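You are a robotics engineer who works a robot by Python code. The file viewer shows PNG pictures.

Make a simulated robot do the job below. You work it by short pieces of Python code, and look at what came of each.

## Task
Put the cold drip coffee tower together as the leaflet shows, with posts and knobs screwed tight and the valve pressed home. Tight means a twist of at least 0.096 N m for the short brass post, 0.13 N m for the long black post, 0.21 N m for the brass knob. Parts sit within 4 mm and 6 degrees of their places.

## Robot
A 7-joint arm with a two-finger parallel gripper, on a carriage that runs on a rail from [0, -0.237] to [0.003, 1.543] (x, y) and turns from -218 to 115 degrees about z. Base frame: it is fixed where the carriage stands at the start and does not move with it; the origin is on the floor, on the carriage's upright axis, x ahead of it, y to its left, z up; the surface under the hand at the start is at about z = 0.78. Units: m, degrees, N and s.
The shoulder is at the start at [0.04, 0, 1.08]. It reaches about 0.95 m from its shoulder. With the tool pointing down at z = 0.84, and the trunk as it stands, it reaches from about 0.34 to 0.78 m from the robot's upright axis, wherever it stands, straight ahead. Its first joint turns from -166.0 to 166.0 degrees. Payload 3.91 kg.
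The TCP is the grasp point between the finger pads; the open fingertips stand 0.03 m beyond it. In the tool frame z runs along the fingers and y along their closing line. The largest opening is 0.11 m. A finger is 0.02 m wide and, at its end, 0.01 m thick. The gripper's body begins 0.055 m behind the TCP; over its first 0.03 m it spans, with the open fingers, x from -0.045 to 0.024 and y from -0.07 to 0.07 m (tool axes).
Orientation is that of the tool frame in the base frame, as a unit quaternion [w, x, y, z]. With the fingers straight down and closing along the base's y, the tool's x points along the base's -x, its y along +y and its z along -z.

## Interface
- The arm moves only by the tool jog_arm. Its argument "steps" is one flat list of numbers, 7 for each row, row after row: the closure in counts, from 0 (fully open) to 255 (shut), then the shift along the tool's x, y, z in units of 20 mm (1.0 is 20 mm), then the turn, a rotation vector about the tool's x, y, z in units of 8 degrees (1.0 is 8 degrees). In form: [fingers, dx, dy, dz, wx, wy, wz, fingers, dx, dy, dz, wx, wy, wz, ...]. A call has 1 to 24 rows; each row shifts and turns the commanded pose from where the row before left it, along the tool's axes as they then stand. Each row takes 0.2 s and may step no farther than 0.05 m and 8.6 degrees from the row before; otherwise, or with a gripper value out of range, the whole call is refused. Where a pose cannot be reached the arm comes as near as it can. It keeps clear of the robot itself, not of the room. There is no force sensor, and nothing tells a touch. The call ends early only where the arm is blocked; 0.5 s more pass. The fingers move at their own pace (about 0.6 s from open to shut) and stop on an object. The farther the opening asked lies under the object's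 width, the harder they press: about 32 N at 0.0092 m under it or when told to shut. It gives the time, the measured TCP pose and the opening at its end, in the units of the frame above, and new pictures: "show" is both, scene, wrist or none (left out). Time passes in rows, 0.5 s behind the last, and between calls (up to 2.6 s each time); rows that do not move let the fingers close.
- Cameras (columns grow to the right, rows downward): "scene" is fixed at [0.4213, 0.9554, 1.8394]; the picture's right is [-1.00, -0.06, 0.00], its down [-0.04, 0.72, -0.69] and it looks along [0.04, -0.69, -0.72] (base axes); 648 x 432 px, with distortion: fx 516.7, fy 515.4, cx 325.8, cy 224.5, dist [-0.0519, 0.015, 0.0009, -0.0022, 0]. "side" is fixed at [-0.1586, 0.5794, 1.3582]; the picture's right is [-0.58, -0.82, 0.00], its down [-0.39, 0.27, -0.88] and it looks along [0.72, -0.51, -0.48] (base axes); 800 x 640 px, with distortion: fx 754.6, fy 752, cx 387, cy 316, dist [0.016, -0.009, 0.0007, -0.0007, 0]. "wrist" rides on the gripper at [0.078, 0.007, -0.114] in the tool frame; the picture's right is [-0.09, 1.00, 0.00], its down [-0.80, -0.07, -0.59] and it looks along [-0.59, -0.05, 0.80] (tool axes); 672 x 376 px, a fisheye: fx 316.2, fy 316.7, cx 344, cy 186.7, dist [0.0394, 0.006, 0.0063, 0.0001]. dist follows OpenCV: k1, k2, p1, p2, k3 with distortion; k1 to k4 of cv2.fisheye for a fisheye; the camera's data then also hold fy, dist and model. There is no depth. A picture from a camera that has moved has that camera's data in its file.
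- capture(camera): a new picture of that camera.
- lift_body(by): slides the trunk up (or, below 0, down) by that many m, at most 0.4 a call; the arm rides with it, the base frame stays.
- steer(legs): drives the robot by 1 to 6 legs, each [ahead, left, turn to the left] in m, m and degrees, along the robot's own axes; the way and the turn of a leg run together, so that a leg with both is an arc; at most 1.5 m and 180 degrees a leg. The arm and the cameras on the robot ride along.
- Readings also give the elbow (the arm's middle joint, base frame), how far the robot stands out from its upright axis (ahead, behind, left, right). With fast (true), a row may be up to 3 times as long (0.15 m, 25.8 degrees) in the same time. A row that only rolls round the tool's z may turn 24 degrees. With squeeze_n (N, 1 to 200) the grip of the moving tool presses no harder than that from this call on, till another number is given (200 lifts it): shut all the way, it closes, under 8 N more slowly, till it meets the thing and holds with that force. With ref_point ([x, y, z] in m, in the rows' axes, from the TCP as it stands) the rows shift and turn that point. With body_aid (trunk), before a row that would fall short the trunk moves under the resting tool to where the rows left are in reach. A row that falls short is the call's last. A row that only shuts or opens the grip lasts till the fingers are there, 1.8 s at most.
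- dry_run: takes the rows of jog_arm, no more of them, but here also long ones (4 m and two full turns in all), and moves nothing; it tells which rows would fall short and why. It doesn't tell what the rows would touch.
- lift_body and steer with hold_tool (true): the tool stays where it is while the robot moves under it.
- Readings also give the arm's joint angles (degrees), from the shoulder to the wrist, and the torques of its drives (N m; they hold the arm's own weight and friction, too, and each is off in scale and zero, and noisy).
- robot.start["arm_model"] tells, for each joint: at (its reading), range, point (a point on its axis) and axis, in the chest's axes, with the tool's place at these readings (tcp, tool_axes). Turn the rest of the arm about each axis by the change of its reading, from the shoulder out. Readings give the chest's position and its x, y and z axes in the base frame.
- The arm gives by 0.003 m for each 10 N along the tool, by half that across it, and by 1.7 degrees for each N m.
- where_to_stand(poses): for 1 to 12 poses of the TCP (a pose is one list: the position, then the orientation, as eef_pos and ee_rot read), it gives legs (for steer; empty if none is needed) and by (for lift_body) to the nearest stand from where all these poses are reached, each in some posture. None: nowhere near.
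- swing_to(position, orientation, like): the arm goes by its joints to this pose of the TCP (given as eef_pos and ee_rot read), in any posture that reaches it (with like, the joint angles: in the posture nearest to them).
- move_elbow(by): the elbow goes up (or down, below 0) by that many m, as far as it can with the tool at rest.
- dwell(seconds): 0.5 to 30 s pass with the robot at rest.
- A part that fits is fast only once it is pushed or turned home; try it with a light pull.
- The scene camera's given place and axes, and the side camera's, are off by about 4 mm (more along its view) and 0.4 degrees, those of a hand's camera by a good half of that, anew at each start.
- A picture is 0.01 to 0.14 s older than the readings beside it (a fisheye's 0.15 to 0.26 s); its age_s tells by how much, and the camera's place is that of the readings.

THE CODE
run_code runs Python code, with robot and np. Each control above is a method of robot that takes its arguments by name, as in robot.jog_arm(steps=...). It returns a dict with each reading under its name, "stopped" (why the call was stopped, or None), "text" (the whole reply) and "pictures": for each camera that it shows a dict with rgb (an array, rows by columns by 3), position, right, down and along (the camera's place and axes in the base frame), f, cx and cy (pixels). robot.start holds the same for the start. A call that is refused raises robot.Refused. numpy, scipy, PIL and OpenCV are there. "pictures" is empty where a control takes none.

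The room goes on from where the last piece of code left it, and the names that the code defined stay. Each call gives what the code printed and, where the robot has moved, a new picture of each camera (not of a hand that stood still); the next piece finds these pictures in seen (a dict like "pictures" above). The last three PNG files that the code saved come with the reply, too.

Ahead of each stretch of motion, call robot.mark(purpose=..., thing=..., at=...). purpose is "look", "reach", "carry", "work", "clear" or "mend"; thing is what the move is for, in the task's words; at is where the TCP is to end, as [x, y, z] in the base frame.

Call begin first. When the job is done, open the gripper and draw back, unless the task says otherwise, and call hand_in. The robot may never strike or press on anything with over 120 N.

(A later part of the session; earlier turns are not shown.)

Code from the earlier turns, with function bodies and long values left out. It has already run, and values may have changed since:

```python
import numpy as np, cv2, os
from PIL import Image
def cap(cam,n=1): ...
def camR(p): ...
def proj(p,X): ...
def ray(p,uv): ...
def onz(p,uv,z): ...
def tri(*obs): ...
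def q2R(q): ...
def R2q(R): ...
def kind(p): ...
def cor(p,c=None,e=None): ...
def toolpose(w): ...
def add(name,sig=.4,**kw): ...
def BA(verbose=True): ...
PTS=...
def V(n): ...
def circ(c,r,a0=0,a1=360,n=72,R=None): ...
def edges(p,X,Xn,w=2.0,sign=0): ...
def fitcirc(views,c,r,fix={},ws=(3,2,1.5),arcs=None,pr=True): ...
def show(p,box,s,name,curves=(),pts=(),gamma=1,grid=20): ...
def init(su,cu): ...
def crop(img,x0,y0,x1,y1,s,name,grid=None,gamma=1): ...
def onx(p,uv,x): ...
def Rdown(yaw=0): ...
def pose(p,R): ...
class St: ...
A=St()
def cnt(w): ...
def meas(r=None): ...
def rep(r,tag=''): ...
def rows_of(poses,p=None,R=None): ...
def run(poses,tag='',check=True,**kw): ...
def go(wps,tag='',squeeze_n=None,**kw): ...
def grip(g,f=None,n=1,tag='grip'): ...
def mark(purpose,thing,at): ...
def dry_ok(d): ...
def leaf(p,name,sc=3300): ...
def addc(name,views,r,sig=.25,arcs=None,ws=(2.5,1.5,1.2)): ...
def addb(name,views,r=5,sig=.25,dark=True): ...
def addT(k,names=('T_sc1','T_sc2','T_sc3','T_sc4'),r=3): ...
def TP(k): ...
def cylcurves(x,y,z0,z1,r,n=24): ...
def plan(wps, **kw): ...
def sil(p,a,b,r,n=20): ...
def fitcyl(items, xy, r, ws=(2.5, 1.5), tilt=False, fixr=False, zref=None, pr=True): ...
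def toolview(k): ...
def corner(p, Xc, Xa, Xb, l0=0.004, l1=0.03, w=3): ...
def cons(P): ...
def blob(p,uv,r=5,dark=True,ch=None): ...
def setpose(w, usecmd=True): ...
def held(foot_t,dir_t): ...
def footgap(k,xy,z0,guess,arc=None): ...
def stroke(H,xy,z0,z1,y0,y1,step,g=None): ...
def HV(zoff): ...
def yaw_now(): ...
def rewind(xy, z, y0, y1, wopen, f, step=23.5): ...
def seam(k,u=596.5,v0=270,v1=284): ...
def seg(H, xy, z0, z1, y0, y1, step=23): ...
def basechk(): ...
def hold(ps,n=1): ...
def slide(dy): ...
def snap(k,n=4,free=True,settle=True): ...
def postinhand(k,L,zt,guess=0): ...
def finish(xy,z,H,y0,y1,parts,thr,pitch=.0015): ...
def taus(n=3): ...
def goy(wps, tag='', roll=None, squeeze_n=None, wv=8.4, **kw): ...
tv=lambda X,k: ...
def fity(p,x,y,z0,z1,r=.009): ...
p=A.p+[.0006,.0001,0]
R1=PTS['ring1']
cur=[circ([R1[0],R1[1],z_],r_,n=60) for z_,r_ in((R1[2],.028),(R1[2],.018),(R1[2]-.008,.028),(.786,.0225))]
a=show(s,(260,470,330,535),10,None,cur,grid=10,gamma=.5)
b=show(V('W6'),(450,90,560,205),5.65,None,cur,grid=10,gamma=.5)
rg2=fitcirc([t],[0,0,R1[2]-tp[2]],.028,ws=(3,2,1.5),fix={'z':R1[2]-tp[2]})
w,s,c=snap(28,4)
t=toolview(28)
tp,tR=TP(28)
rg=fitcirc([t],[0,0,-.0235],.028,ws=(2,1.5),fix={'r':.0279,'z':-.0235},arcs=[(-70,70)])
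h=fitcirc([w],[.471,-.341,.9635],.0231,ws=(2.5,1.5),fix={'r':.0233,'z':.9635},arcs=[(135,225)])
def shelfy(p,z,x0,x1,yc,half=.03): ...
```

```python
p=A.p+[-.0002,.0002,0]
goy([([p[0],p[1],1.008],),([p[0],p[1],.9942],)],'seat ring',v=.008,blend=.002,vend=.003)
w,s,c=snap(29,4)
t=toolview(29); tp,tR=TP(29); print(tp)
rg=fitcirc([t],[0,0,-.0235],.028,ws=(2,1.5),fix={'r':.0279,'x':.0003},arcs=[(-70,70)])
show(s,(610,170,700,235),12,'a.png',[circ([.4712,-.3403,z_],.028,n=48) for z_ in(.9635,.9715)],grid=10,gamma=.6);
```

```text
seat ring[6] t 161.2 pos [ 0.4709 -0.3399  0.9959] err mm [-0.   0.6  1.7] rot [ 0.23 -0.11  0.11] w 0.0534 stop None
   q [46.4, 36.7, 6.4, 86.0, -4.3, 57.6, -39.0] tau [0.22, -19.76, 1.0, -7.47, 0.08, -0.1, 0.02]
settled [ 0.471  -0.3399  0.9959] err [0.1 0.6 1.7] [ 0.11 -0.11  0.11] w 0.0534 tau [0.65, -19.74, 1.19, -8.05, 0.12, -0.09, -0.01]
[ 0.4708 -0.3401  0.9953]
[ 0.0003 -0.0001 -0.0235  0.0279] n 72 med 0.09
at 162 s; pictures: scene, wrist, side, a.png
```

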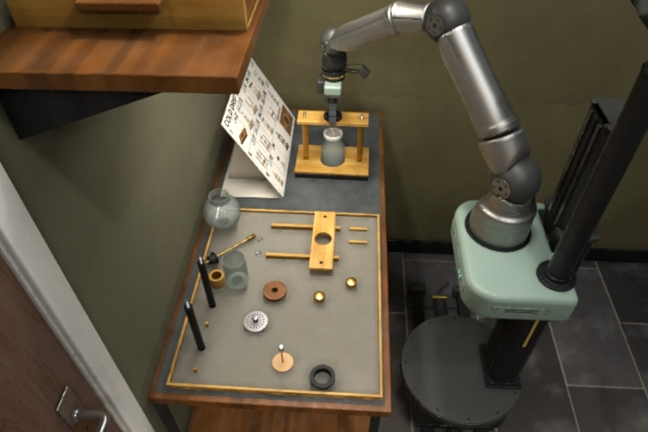

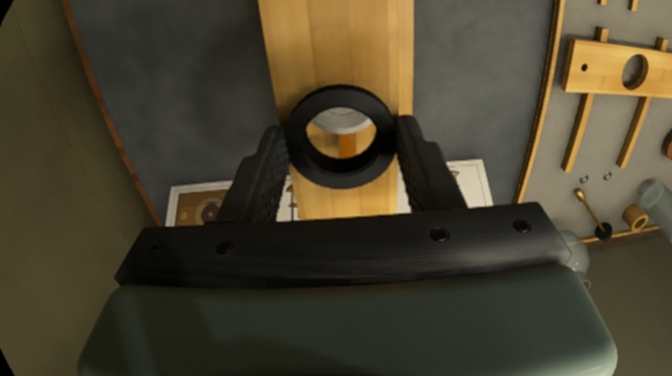

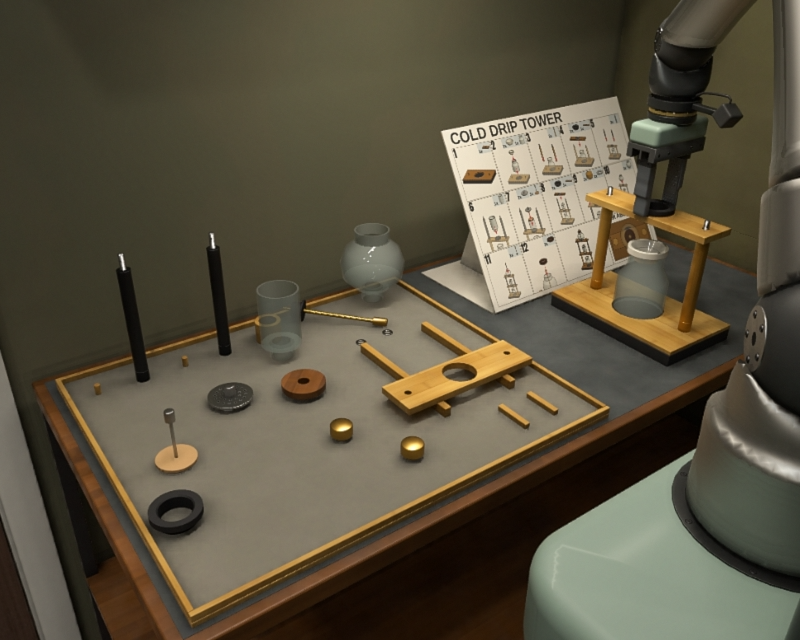

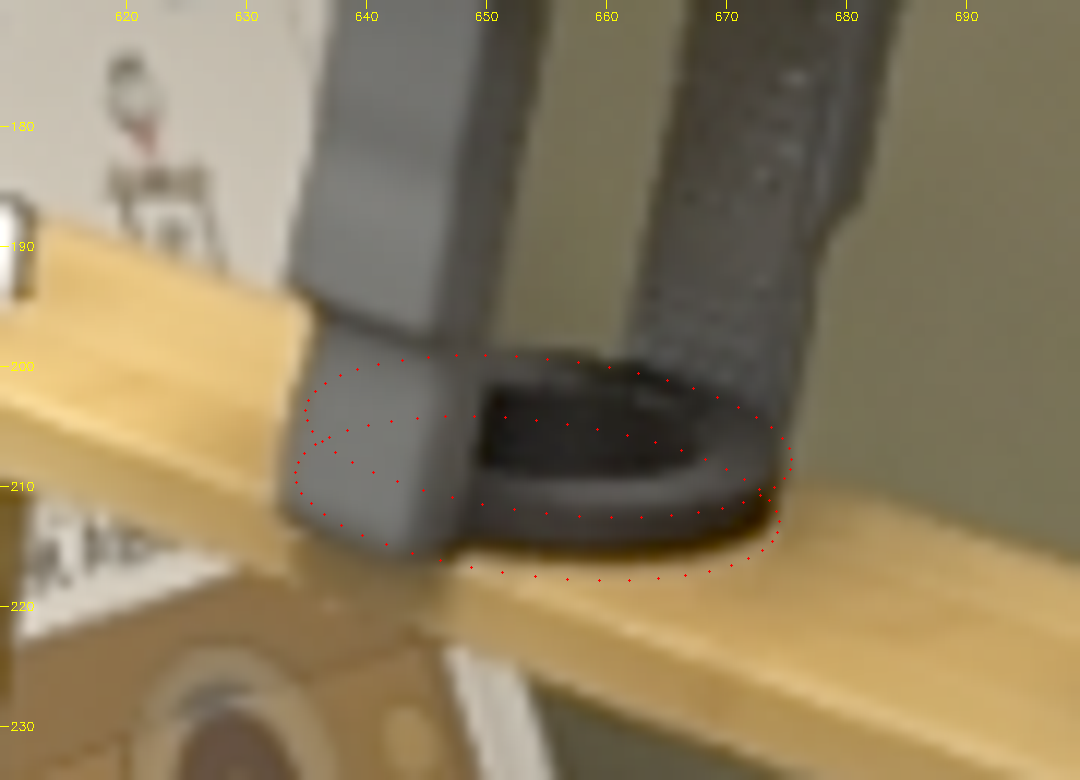

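```python
goy([([p[0],p[1],.9912],)],'press ring',v=.002)
w,s,c=snap(30,4)
t=toolview(30); tp,tR=TP(30); print(tp)
rg=fitcirc([t],[0,0,-.0235],.028,ws=(2,1.5),fix={'r':.0279,'x':.0003},arcs=[(-70,70)])
a=[show(V('S%d'%k),(625,190,685,225),18,None,[circ([.4712,-.3403,z_],.028,n=48) for z_ in(.9635,.9715)],grid=10,gamma=.6) for k in(29,30)]; Image.fromarray(np.vstack(a)).save('a.png')
```

```text
press ring[2] t 162.3 pos [ 0.471  -0.3399  0.9959] err mm [0.1 0.6 4.7] rot [ 0.11 -0.11  0.11] w 0.0534 stop None
   q [46.4, 36.8, 6.4, 85.9, -4.3, 57.6, -39.0] tau [0.23, -15.85, 0.87, -5.08, 0.09, -0.29, 0.0]
settled [ 0.471  -0.3399  0.9959] err [0.1 0.6 4.7] [ 0.11 -0.11  0.11] w 0.0534 tau [0.64, -15.93, 1.01, -5.57, 0.13, -0.27, -0.04]
[ 0.4708 -0.3401  0.9943]
[ 0.0003 -0.0001 -0.0235  0.0279] n 72 med 0.1
at 163 s; pictures: scene, wrist, side, a.png
```

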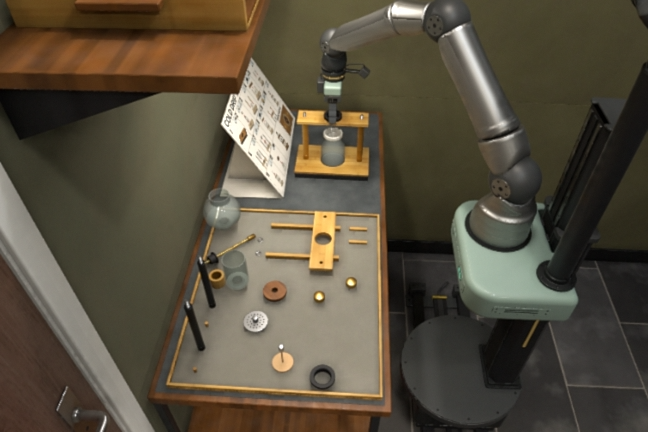

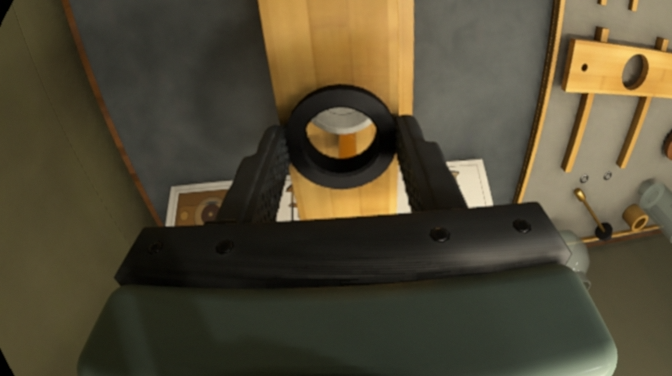

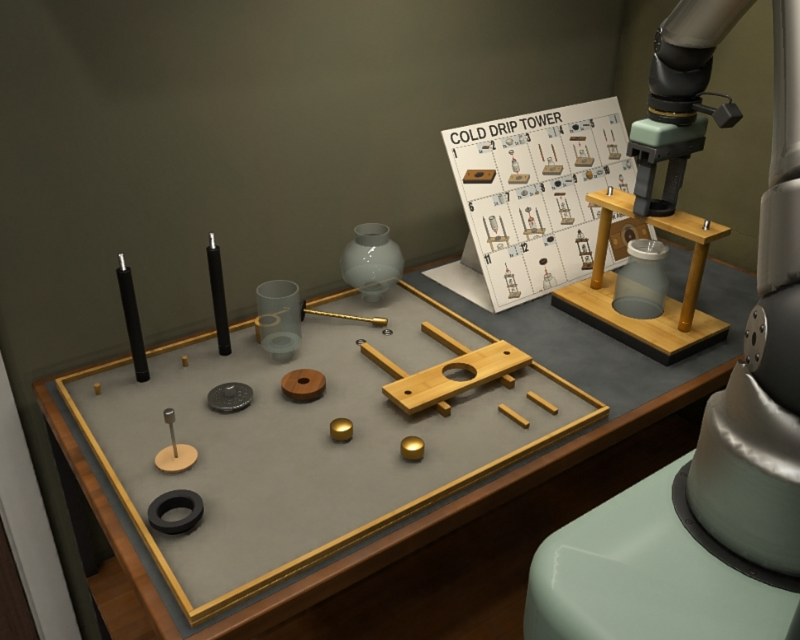

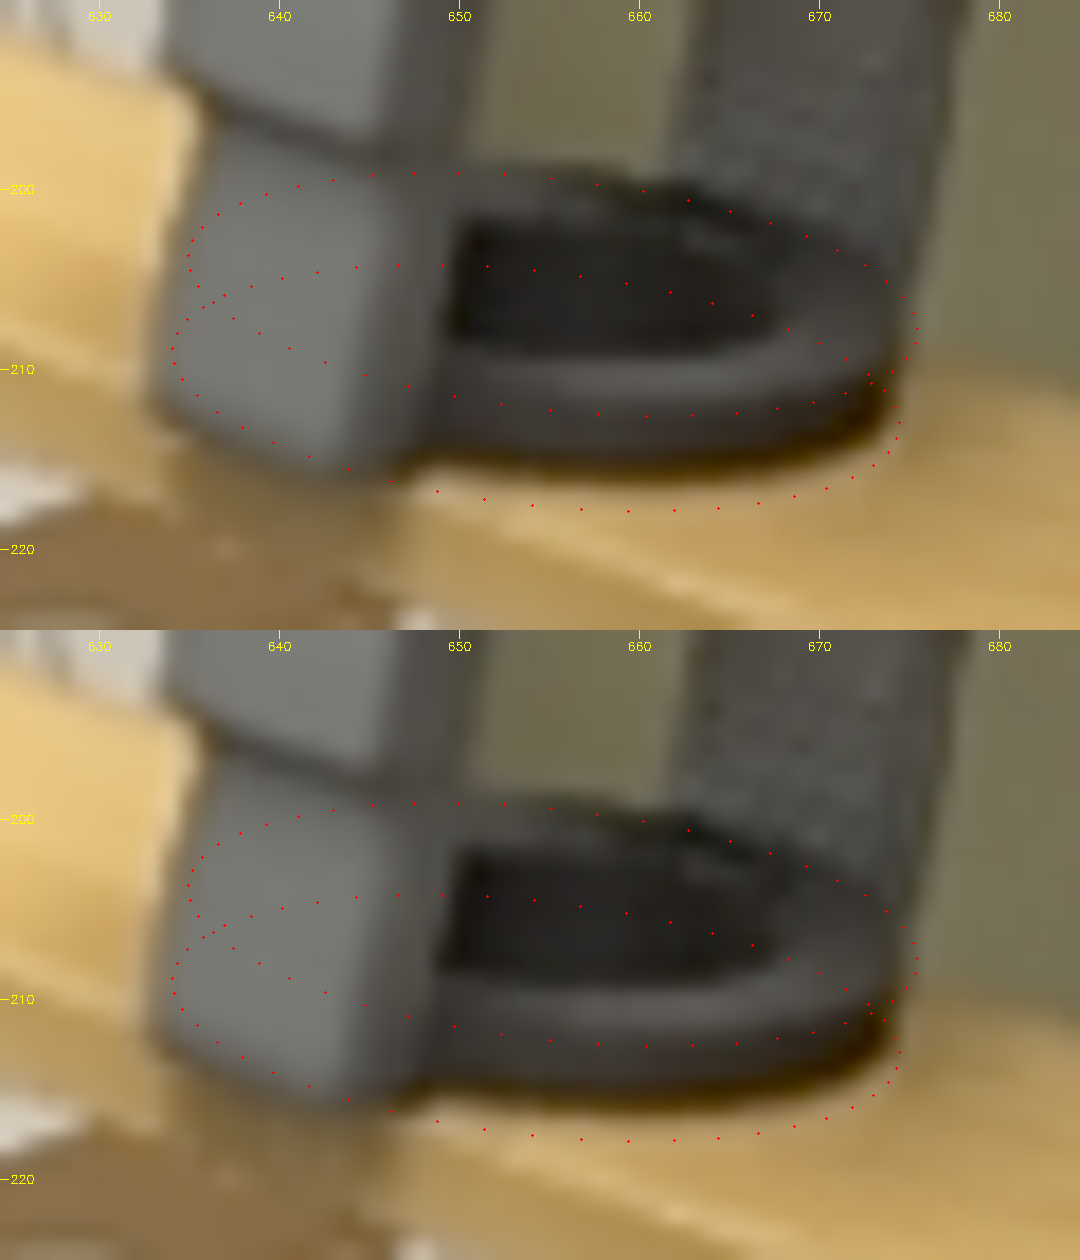

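```python
c0=V('C0')
for xw in(.835,.85,.87):
    b=onx(c0,[(12,25)],xw); print(xw,'back edge',b,'front top corner',onz(c0,[(236,77.5)],b[2]),'far front',onz(c0,[(268,0)],b[2]),'bracket foot',onx(c0,[(20,138)],xw))
mark('clear','ring',[p[0],p[1],1.04])
run([(np.array([p[0],p[1],.9962]),A.R,255),(np.array([p[0],p[1],.9962]),A.R,cnt(.072))],'open')
P4=np.array([.7409,.2314])
mark('reach','long black post',[P4[0],P4[1],.94])
goy([([p[0],p[1],1.04],),([.56,.05,1.02],0,cnt(.04)),([.64,P4[1],.95],),([.70,P4[1],.9405],),([P4[0],P4[1],.9405],)],'to black post',blend=.03,v=.048,vend=.008)
w,s,c=snap(31,4)
f,tt=postinhand(31,.154,.0115,0)
show(toolview(31),(280,40,400,225),5,'a.png',gamma=.6,grid=10,curves=[circ([0,0,.0115],.009,n=36),circ([0,0,-.154],.009,n=24)]);
```

```text
0.835 back edge [0.835  0.3756 1.5694] front top corner [0.5379 0.4888 1.5694] far front [0.5316 0.2917 1.5694] bracket foot [0.835  0.4533 1.4564]
0.85 back edge [0.85   0.3545 1.5595] front top corner [0.5422 0.4718 1.5595] far front [0.5357 0.2676 1.5595] bracket foot [0.85   0.4351 1.4424]
0.87 back edge [0.87   0.3264 1.5463] front top corner [0.5479 0.4492 1.5463] far front [0.541  0.2355 1.5463] bracket foot [0.87   0.4108 1.4238]
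open[2] t 163.5 pos [ 0.471  -0.3407  0.9951] err mm [ 0.1 -0.2 -1.1] rot [ 0.11 -0.11  0.11] w 0.0723 stop None
   q [46.5, 36.8, 6.4, 85.9, -4.3, 57.6, -39.1] tau [0.23, -24.37, 1.38, -10.25, 0.11, 0.03, 0.01]
to black post[20] t 167.9 pos [0.74   0.2325 0.9399] err mm [-0.9  1.1 -0.6] rot [-0.23  0.34  0.  ] w 0.0404 stop None
   q [-10.9, 68.2, 12.9, 35.3, -12.4, 77.7, 18.6] tau [0.58, -31.98, 1.85, -11.32, 0.15, 0.08, 0.02]
settled [0.7401 0.2324 0.9403] err [-0.8  1.  -0.2] [-0.23  0.34  0.  ] w 0.0404 tau [0.58, -31.89, 1.84, -11.08, 0.21, 0.08, -0.01]
[ 0.0015 -0.0004 -0.154   0.0089] n 72 med 0.06
[ 0.0008 -0.0006  0.0115  0.0089] n 63 med 0.21
at 168 s; pictures: scene, wrist, side, a.png
```

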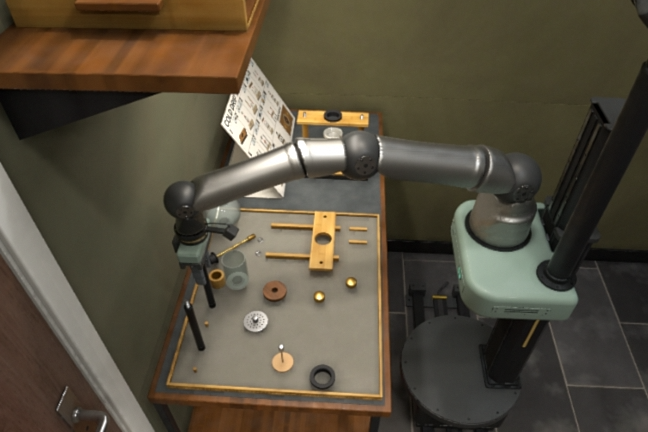

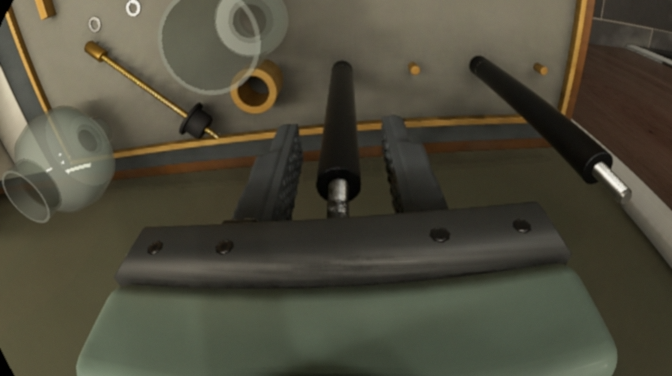

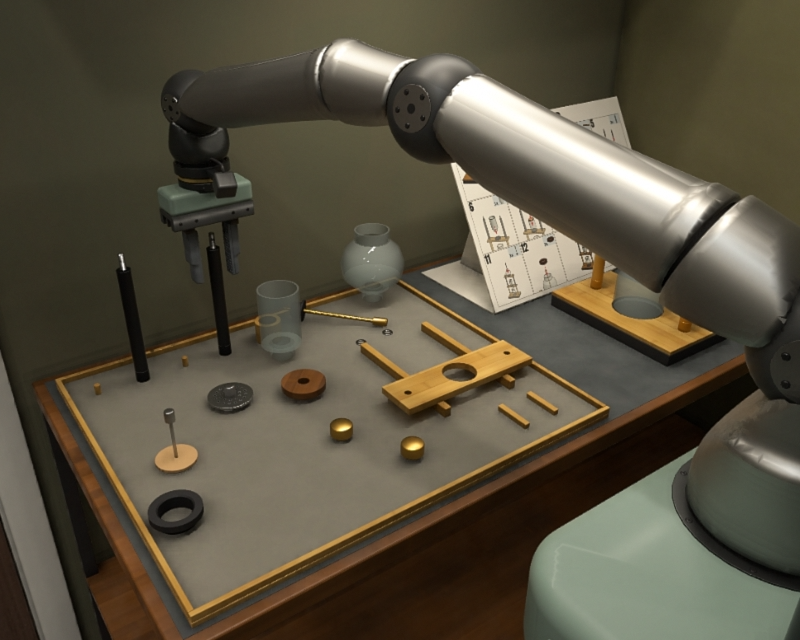

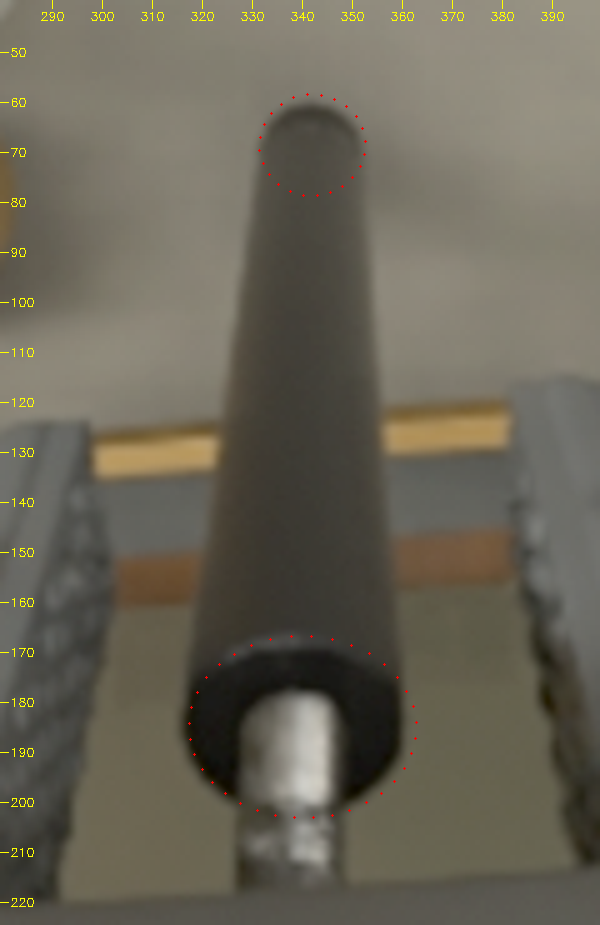

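```python
t=A.p+[.0005,-.0005,0]
run([(t,A.R,A.g),(t,A.R,255)],'grip',squeeze_n=22)
sf=np.array([.5560,-.3423])
mark('carry','long black post',[sf[0],sf[1],1.122])
p=A.p.copy()
goy([(p+[0,0,.036],),([.60,.235,1.06],20),([.556,-.22,1.17],105),([sf[0],sf[1],1.17],128),([sf[0],sf[1],1.154],133)],'carry black post',blend=.014,v=.048,acc=.013,vend=.012)
w,s,c=snap(32,6)
f,tt=postinhand(32,.154,.0115,0)
tp,tR=TP(32); d=w['position']-tp; a=np.degrees(np.arctan2(d[1],d[0]))
x=fitcirc([w],[*sf,.964],.004,fix={'z':.964,'r':.0044},arcs=[(a-70,a+70)],ws=(2.5,1.5,1)); print(tp,A.p,tv(f[:3],32))
show(w,(315,40,370,90),16,'a.png',[circ(x[:3],.0046),circ(x[:3]+[0,0,.0115],.004),circ(tv(f[:3],32),.009)],grid=10,gamma=.8)
show(s,(585,150,640,205),14,'b.png',[circ(x[:3],.0046),circ(tv(f[:3],32),.009)],grid=10,gamma=.8);
```

```text
grip[2] t 170.0 pos [0.7409 0.2321 0.9407] err mm [-0.5  1.2  0.2] rot [-0.23  0.    0.  ] w 0.0173 stop None
   q [-10.8, 67.9, 12.9, 35.8, -12.4, 77.0, 18.6] tau [0.49, -31.23, 1.88, -11.44, 0.15, 0.12, -0.01]
carry black post[22] t 174.8 pos [ 0.556  -0.342   1.1533] err mm [ 0.   0.3 -0.7] rot [ 0.11 -0.05  0.23] w 0.0173 stop None
   q [50.8, 45.5, 32.0, 49.3, -22.0, 89.8, -160.1] tau [0.22, -27.59, 3.24, -11.52, 0.17, 0.15, 0.01]
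settled [ 0.5559 -0.342   1.1535] err [-0.1  0.3 -0.5] [ 0.11 -0.05  0.08] w 0.0173 tau [0.39, -27.2, 3.45, -11.45, 0.18, 0.08, 0.0]
[-0.0009  0.0002 -0.154   0.0089] n 65 med 0.12
[-0.0005  0.0001  0.0115  0.0089] n 29 med 0.38
[ 0.5549 -0.3414  0.964   0.0044] n 72 med 0.13
[ 0.5562 -0.3425  1.1537] [ 0.556  -0.3423  1.154 ] [ 0.557  -0.3432  0.9997]
at 175 s; pictures: scene, wrist, side, a.png, b.png
```

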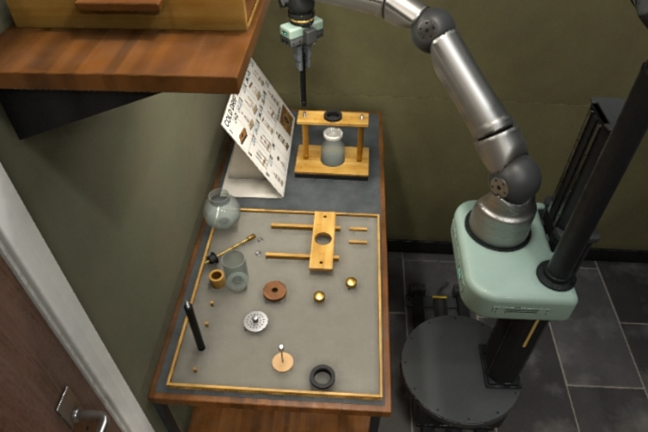

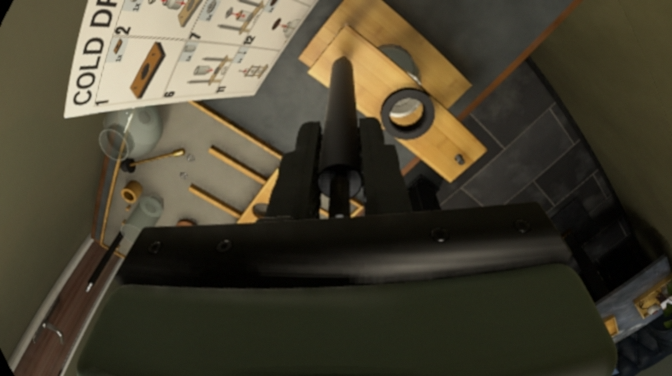

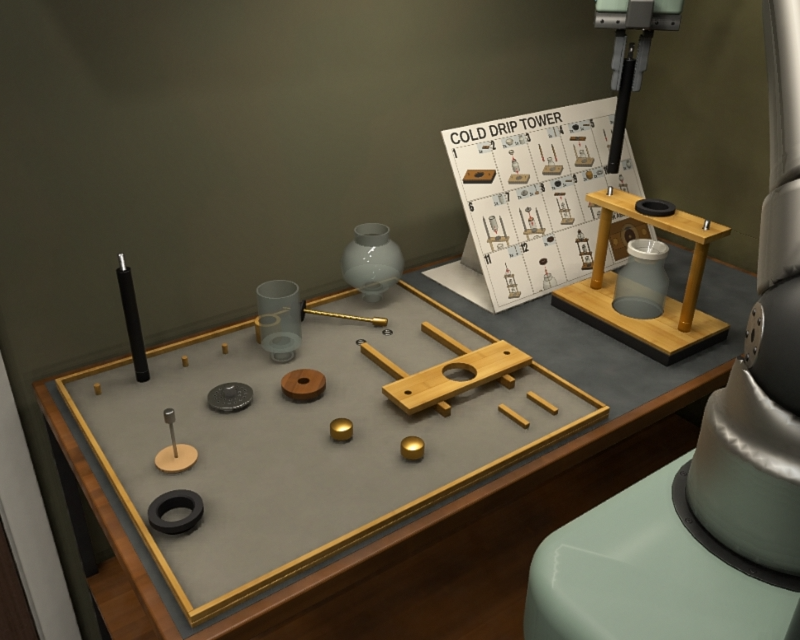

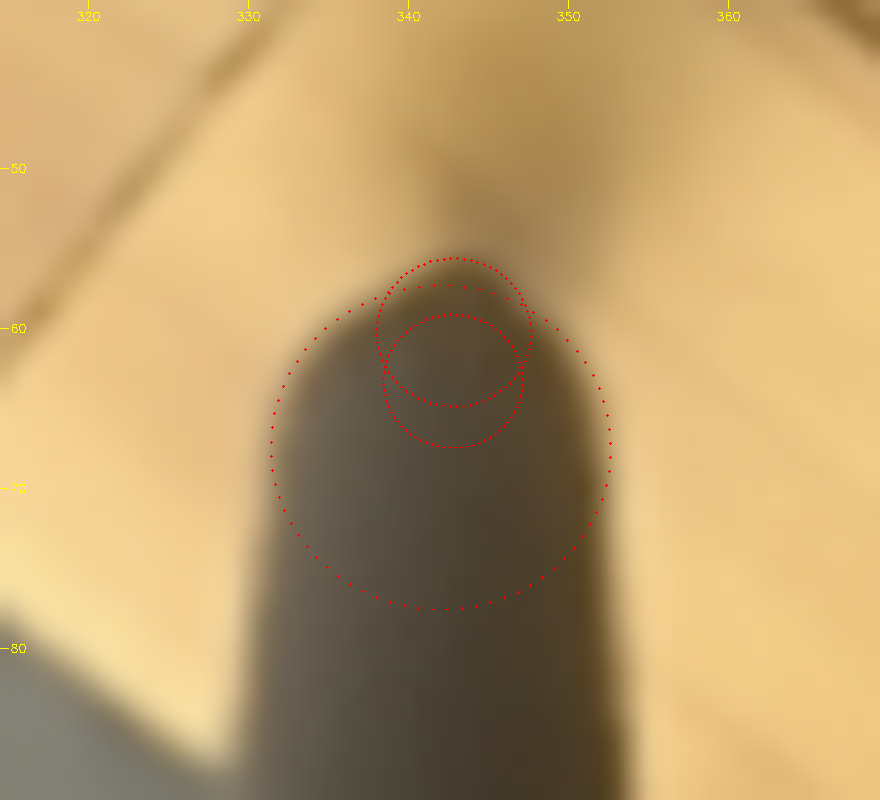

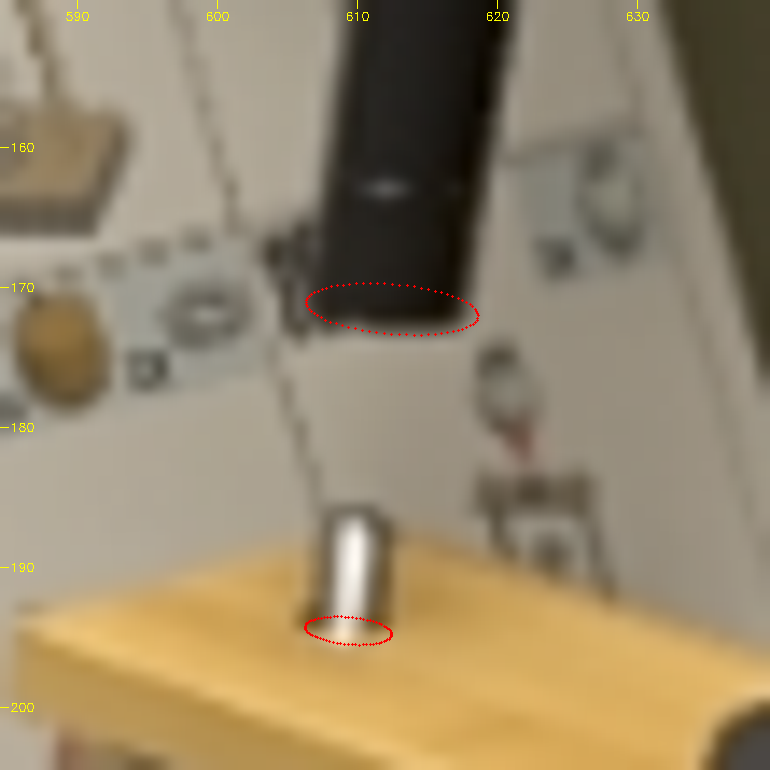

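```python
rr=fitcirc([w],[.4712,-.3403,.972],.028,fix={'z':.972},ws=(2.5,1.5))
ri=fitcirc([w],[.4712,-.3403,.972],.028,fix={'z':.972,'r':.0279},ws=(2.5,1.5),arcs=[(80,260)])
def edgeoff(p,a,b,w_=3):
    a=np.array(a); b=np.array(b); X=a+np.linspace(0,1,25)[:,None]*(b-a); d=(b-a)/np.linalg.norm(b-a); e,nr,ok=edges(p,X,X+d*1e-3,w_)
    return np.round(np.median((onz(p,e,a[2])-X)[ok],0)[:2]*1e3,2)
dd=np.array([np.cos(np.radians(-.9)),np.sin(np.radians(-.9)),0]); nn=np.array([-dd[1],dd[0],0]); C=np.array([.4707,-.3406,.964])
print('far end',edgeoff(w,C+.105*dd-.025*nn,C+.105*dd+.02*nn),'near end',edgeoff(w,C-.105*dd-.025*nn,C-.105*dd+.025*nn))
print('-y edge',edgeoff(w,C-.1*dd-.03*nn,C-.04*dd-.03*nn),edgeoff(w,C+.04*dd-.03*nn,C+.1*dd-.03*nn),'+y edge',edgeoff(w,C-.1*dd+.03*nn,C-.04*dd+.03*nn))
t=toolview(32)
for arc in((100,150),(210,260)): fitcirc([t],[0,0,-.154],.009,fix={'z':-.154,'r':.0089,'y':.0001},arcs=[arc],ws=(2,1.5))
print('side: post',fity(s,.5570,-.3432,1.005,1.03),' brass',fity(s,.5557,-.342,.90,.94),' stud',fity(s,.5557,-.342,.966,.973,.004))
print('scene: post',fity(c,.5570,-.3432,1.005,1.05),' brass',fity(c,.5557,-.342,.85,.92))
show(w,(290,0,500,200),5,'a.png',[circ(rr[:3],rr[3]),np.linspace(C+.105*dd-.03*nn,C+.105*dd+.03*nn,15),np.linspace(C-.105*dd-.03*nn,C-.105*dd+.03*nn,15),np.linspace(C-.105*dd-.03*nn,C+.105*dd-.03*nn,40),circ(C-.085*dd+[0,0,.012],.004,n=16)],gamma=.8);
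```

```text
[ 0.4712 -0.3403  0.972   0.0289] n 66 med 0.3
[ 0.4699 -0.3396  0.972   0.0279] n 72 med 0.13
far end [-1.45  0.07] near end [-2.35  0.24]
-y edge [-0.02  0.59] [-0.03  1.3 ] +y edge [-0.21  1.32]
[-0.0008  0.0001 -0.154   0.0089] n 72 med 0.13
[-0.0008  0.0001 -0.154   0.0089] n 72 med 0.06
side: post (array([-0.17, -0.03]), array([-0.75, -0.12]))  brass (array([0.16, 0.02]), array([-1.19, -0.18]))  stud (array([1.49, 0.22]), array([-1.87, -0.29]))
scene: post (array([ 0.5 , -0.02]), array([-0.68,  0.02]))  brass (array([-0.22,  0.01]), array([-0.04,  0.  ]))
at 175 s; pictures: a.png
```

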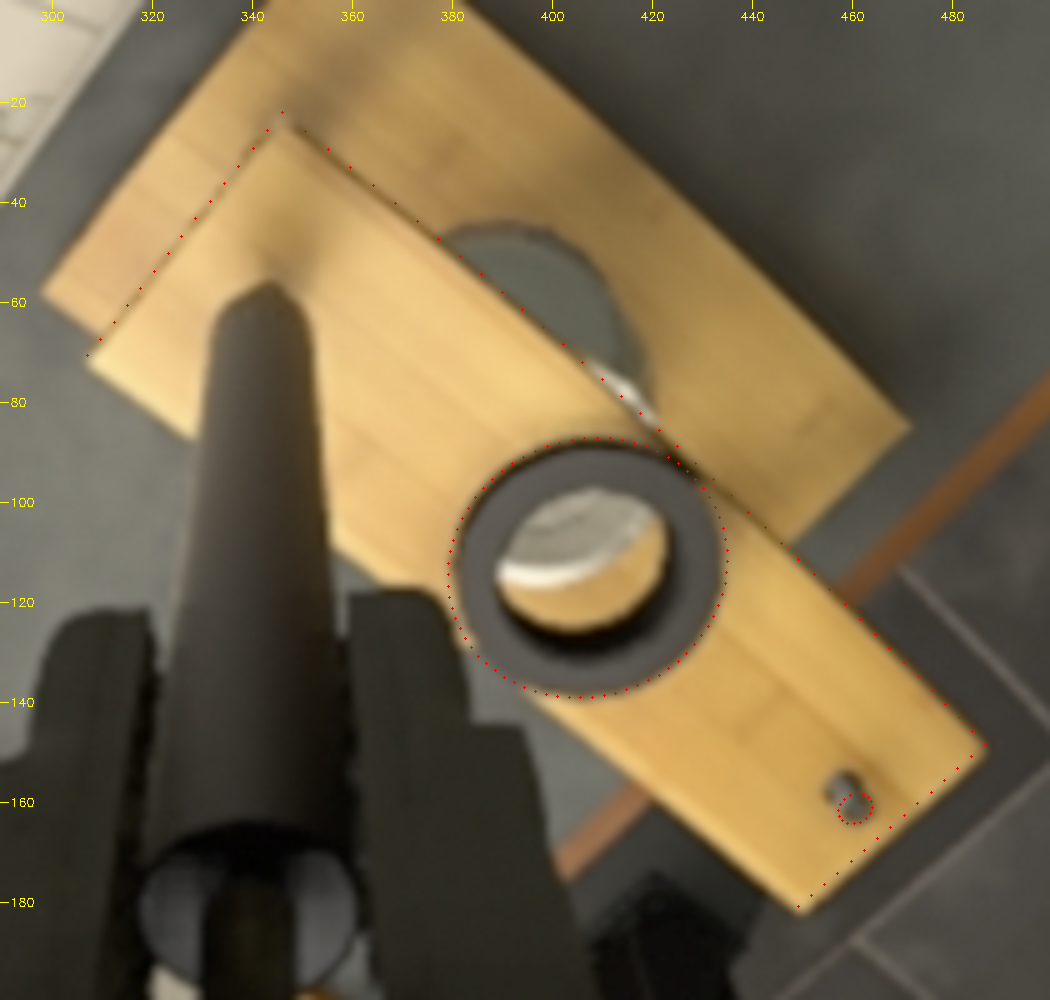

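```python
sf=np.array([.5545,-.3412])
H=held([.0008,.0001,.154],[0,0,1])
go([H([*sf,.984],138),H([*sf,.9693],138)],'onto stud',v=.006,wv=6,blend=.003,vend=.003); A.yaw=138
s=cor(cap('side',4)); a1=show(s,(585,160,635,210),10,None,[circ([.5555,-.3418,.9645],.009)],grid=10,gamma=.7)
Image.fromarray(a1).save('a.png')
ps=stroke(H,sf,.9693,.9678,138,-215,23); print(robot.dry_run(steps=rows_of(ps))['text'])
```

```text
onto stud[7] t 176.8 pos [ 0.5534 -0.3395  1.1228] err mm [-0.6  1.1 -0.5] rot [0.25 0.02 0.06] w 0.0173 stop None
   q [52.4, 45.2, 32.7, 55.3, -22.5, 85.0, -163.8] tau [0.66, -23.99, 3.39, -10.33, 0.28, 0.16, -0.07]
every row is in reach
at 177 s; pictures: scene, wrist, side, a.png
```

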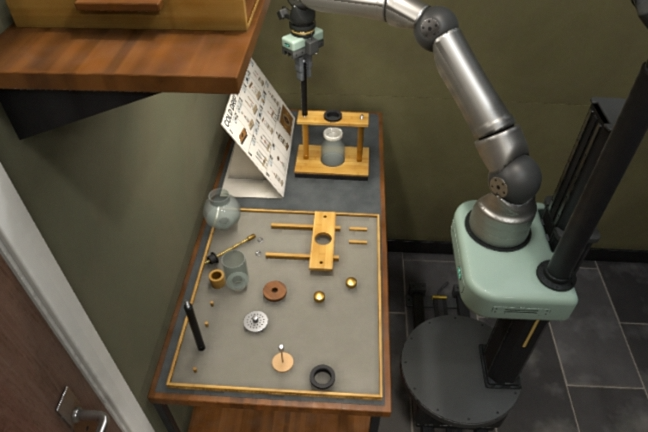

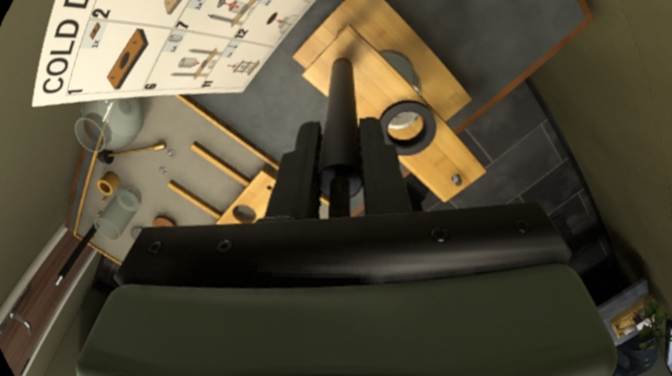

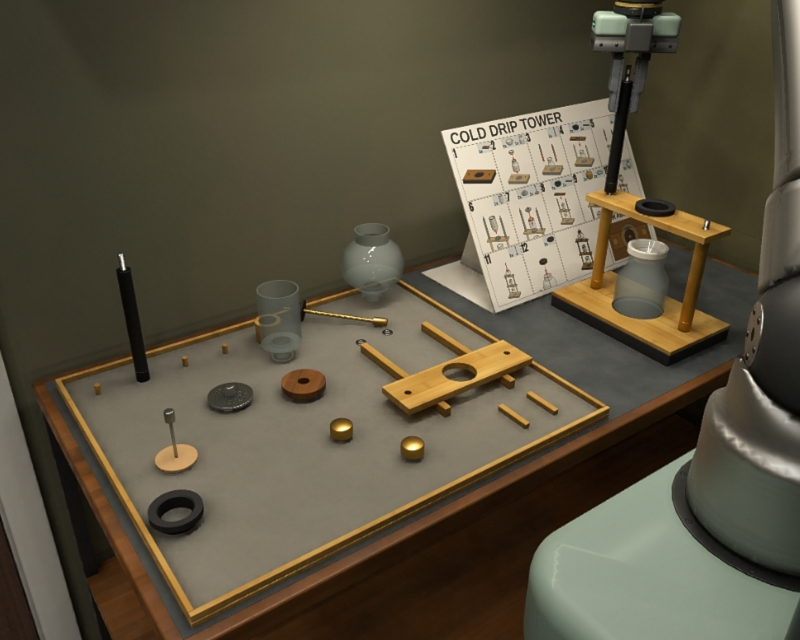

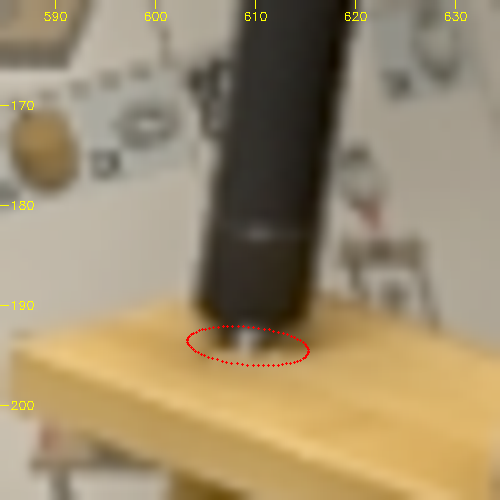

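```python
mark('work','long black post',[sf[0],sf[1],1.118])
run(ps,'screw')
s=cor(cap('side',4)); a2=show(s,(585,160,635,210),10,None,[circ([.5555,-.3418,.9645],.009)],grid=10,gamma=.7)
Image.fromarray(np.hstack([a1,a2])).save('a.png')
```

```text
screw[16] t 180.5 pos [ 0.5533 -0.3393  1.1217] err mm [-0.6  1.4 -0.1] rot [-0.18 -0.18 -0.28] w 0.0173 stop None
   q [21.7, 45.1, -32.9, 55.8, 22.8, 84.4, 166.6] tau [0.71, -23.65, -1.54, -9.04, 0.3, -0.08, 0.01]
at 180 s; pictures: scene, wrist, side, a.png
```

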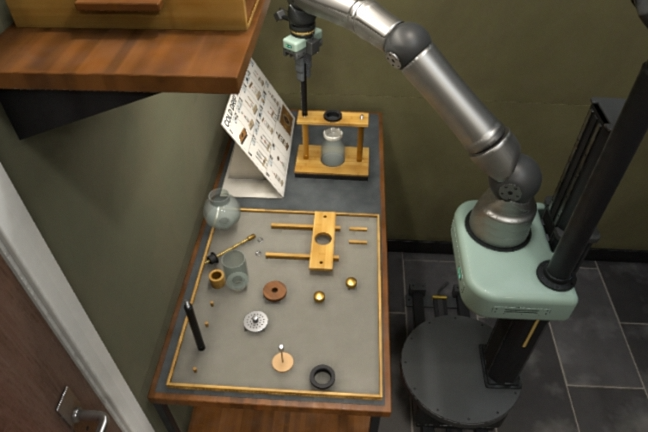

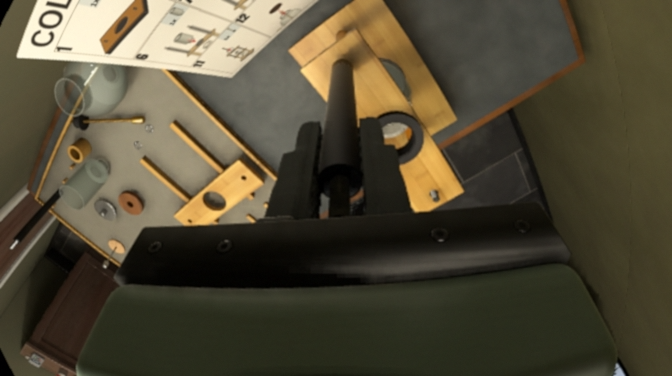

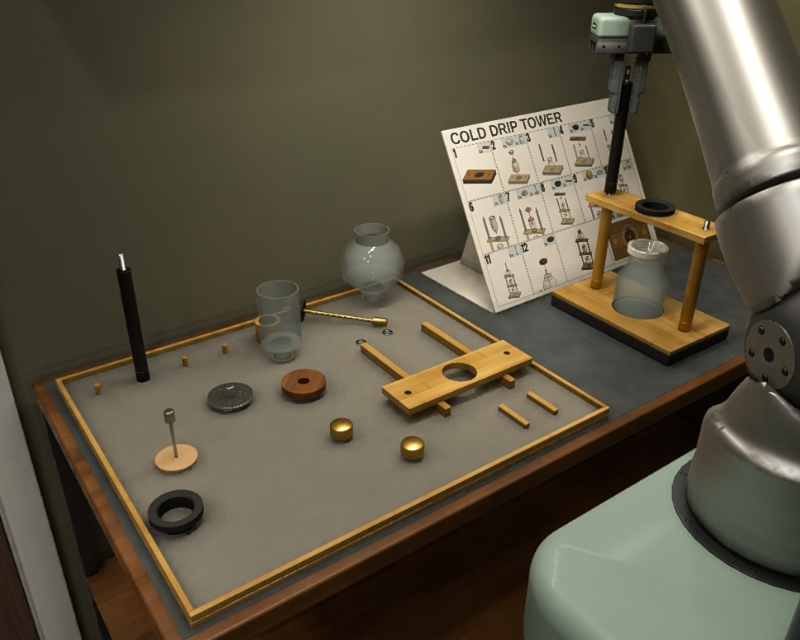

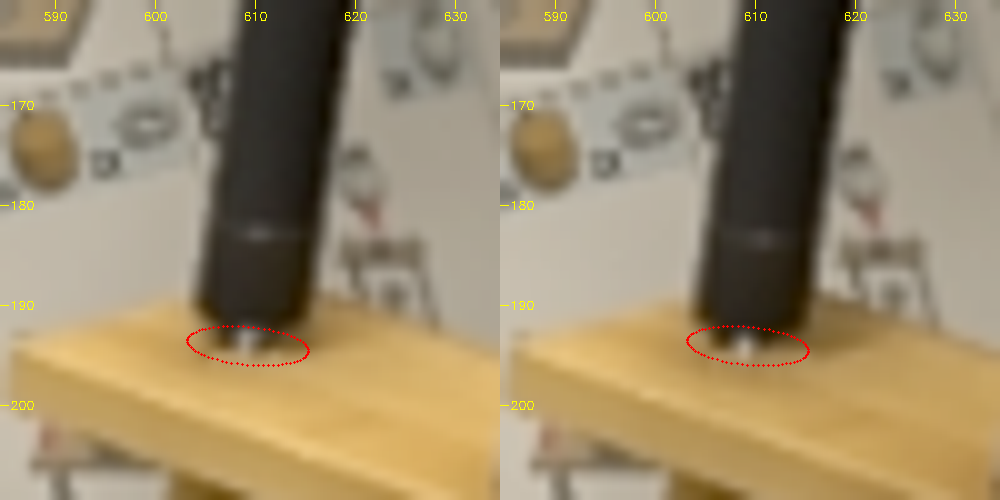

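```python
H1=HV(.154)
rewind(sf,.9690+.154,-215,138,.03,14)
w,s,c=snap(33,4,False,settle=False); f,tt=postinhand(33,.154,.0115,0)
run(stroke(H1,sf,.9690,.9675,138,-215,23.6),'screw')
rewind(sf,.9675+.154,-215,138,.03,14)
run(stroke(H1,sf,.9675,.9660,138,-215,23.6),'screw')
s=cor(cap('side',4)); a3=show(s,(585,160,635,210),10,None,[circ([.5555,-.3418,.9645],.009)],grid=10,gamma=.7)
Image.fromarray(np.hstack([a2,a3])).save('a.png')
```

```text
rewind[19] t 185.7 pos [ 0.5537 -0.3393  1.1215] err mm [-0.8  1.9 -1.5] rot [-0.11  0.04  0.16] w 0.0176 stop None
   q [52.6, 45.4, 33.6, 55.2, -23.3, 85.2, -163.6] tau [0.41, -26.19, 3.67, -10.81, 0.2, 0.08, 0.0]
[-0.0008 -0.0003 -0.154   0.0089] n 72 med 0.08
[-0.0012  0.0006  0.0115  0.0089] n 46 med 0.18
screw[15] t 189.2 pos [ 0.5542 -0.3413  1.1214] err mm [-0.3 -0.1 -0.1] rot [-0.14 -0.07 -0.17] w 0.0176 stop None
   q [21.4, 45.3, -33.7, 55.7, 23.4, 84.6, 166.4] tau [-0.08, -26.69, -2.05, -10.96, 0.2, 0.02, 0.0]
rewind[19] t 194.1 pos [ 0.5544 -0.3411  1.121 ] err mm [-0.1  0.1 -0.5] rot [-0.07  0.15  0.27] w 0.0177 stop None
   q [53.3, 45.8, 35.2, 55.5, -24.6, 85.0, -163.0] tau [0.22, -26.26, 3.86, -10.78, 0.18, 0.08, 0.02]
screw[15] t 197.7 pos [ 0.5532 -0.3402  1.1188] err mm [-1.3  1.  -1.2] rot [-0.11  0.03 -0.02] w 0.0176 stop None
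   q [21.9, 45.1, -32.4, 55.8, 22.4, 84.3, 166.5] tau [-0.19, -25.9, -1.91, -11.47, 0.29, 0.0, 0.0]
at 198 s; pictures: scene, wrist, side, a.png
```

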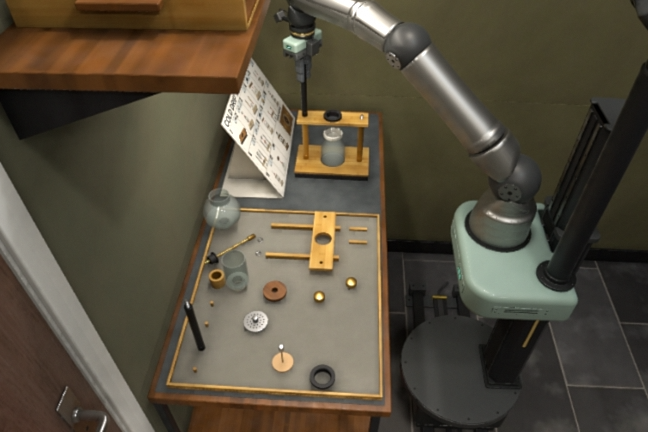

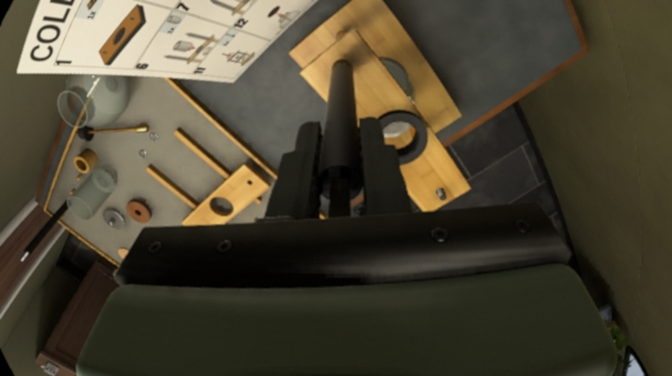

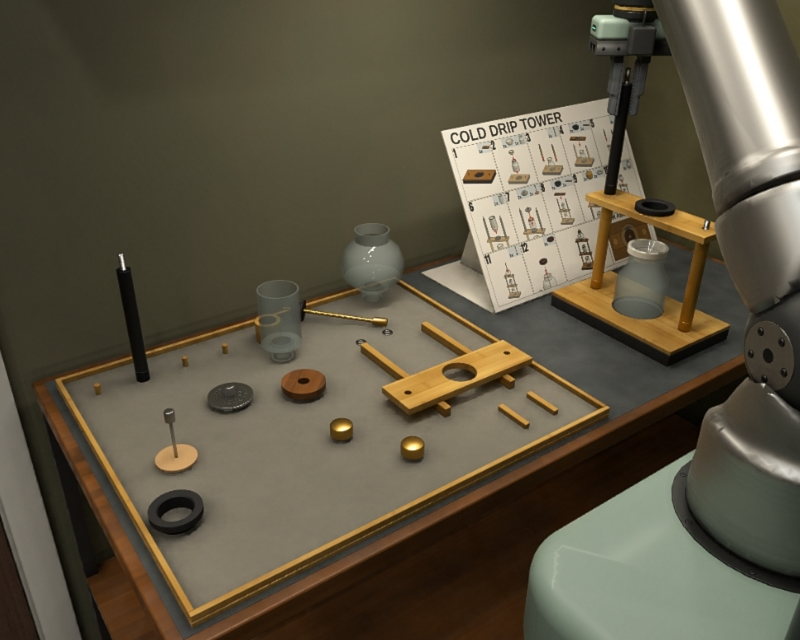

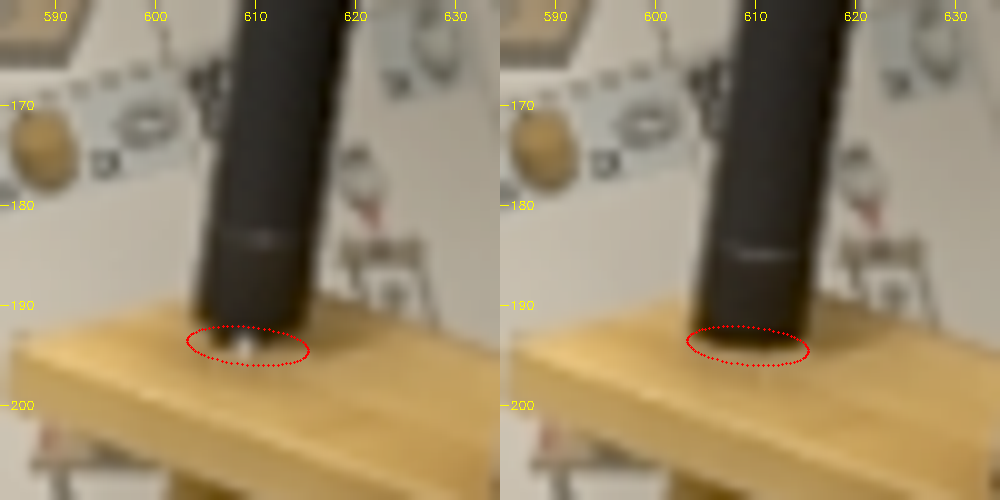

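```python
sf=np.array([.5549,-.3416])
rewind(sf,.9660+.154,-215,138,.03,26)
ok,y,z=finish(sf,.9660,H1,138,-215,[283,70],.07); print(ok,y,z)
if not ok:
    rewind(sf,z+.154,y,20,.03,26)
    ok,y,z=finish(sf,z,H1,20,-215,[56,56,56,56],.07); print(ok,y,z)
s=cor(cap('side',4)); a4=show(s,(585,160,635,210),10,None,[circ([.5555,-.3418,.9645],.009)],grid=10,gamma=.7)
Image.fromarray(np.hstack([a3,a4])).save('a.png'); basechk()
```

```text
rewind[19] t 202.9 pos [ 0.5532 -0.3402  1.1188] err mm [-1.7  1.4 -1.2] rot [0.19 0.17 0.06] w 0.0175 stop None
   q [52.7, 45.6, 33.7, 55.4, -23.4, 85.0, -163.5] tau [0.3, -26.35, 3.81, -10.61, 0.22, 0.08, -0.01]
screw[14] t 206.0 pos [ 0.5539 -0.3415  1.1188] err mm [-1.   0.1 -0. ] rot [-0.22 -0.07 -0.31] w 0.0175 stop None
   q [27.3, 43.4, -20.4, 56.0, 13.9, 82.5, 101.0] tau [-1.62, -25.16, 0.13, -10.7, 0.75, 0.37, -0.02]
   yaw -145 tau7 -0.02
screw[5] t 207.2 pos [ 0.5541 -0.3407  1.117 ] err mm [-0.8  0.9 -1.5] rot [ 0.    0.   -0.02] w 0.0175 stop None
   q [21.3, 45.5, -33.8, 56.1, 23.5, 84.1, 166.0] tau [-0.02, -24.07, -1.84, -9.69, 0.31, 0.18, -0.02]
   yaw -215 tau7 -0.02
False -215 0.9645291666666667
rewind[13] t 210.9 pos [ 0.554  -0.3417  1.1176] err mm [-0.9 -0.1 -0.9] rot [-0.09 -0.13  0.04] w 0.0175 stop None
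   q [43.0, 42.5, 12.0, 56.1, -8.2, 81.9, -53.0] tau [0.46, -26.66, 2.15, -9.77, 0.33, 1.01, -0.02]
screw[4] t 212.0 pos [ 0.5539 -0.3417  1.1175] err mm [-1.  -0.1 -0.8] rot [-0.14 -0.07  0.47] w 0.0175 stop None
   q [37.5, 42.0, 0.8, 56.1, -0.6, 81.6, -1.3] tau [0.3, -26.58, 0.8, -10.24, 0.36, 0.99, 0.09]
   yaw -36 tau7 0.09
True -36 0.9642958333333334
   base corners [ 0.74 -0.49] [ 0.1  -0.43]
at 212 s; pictures: scene, wrist, side, a.png
```

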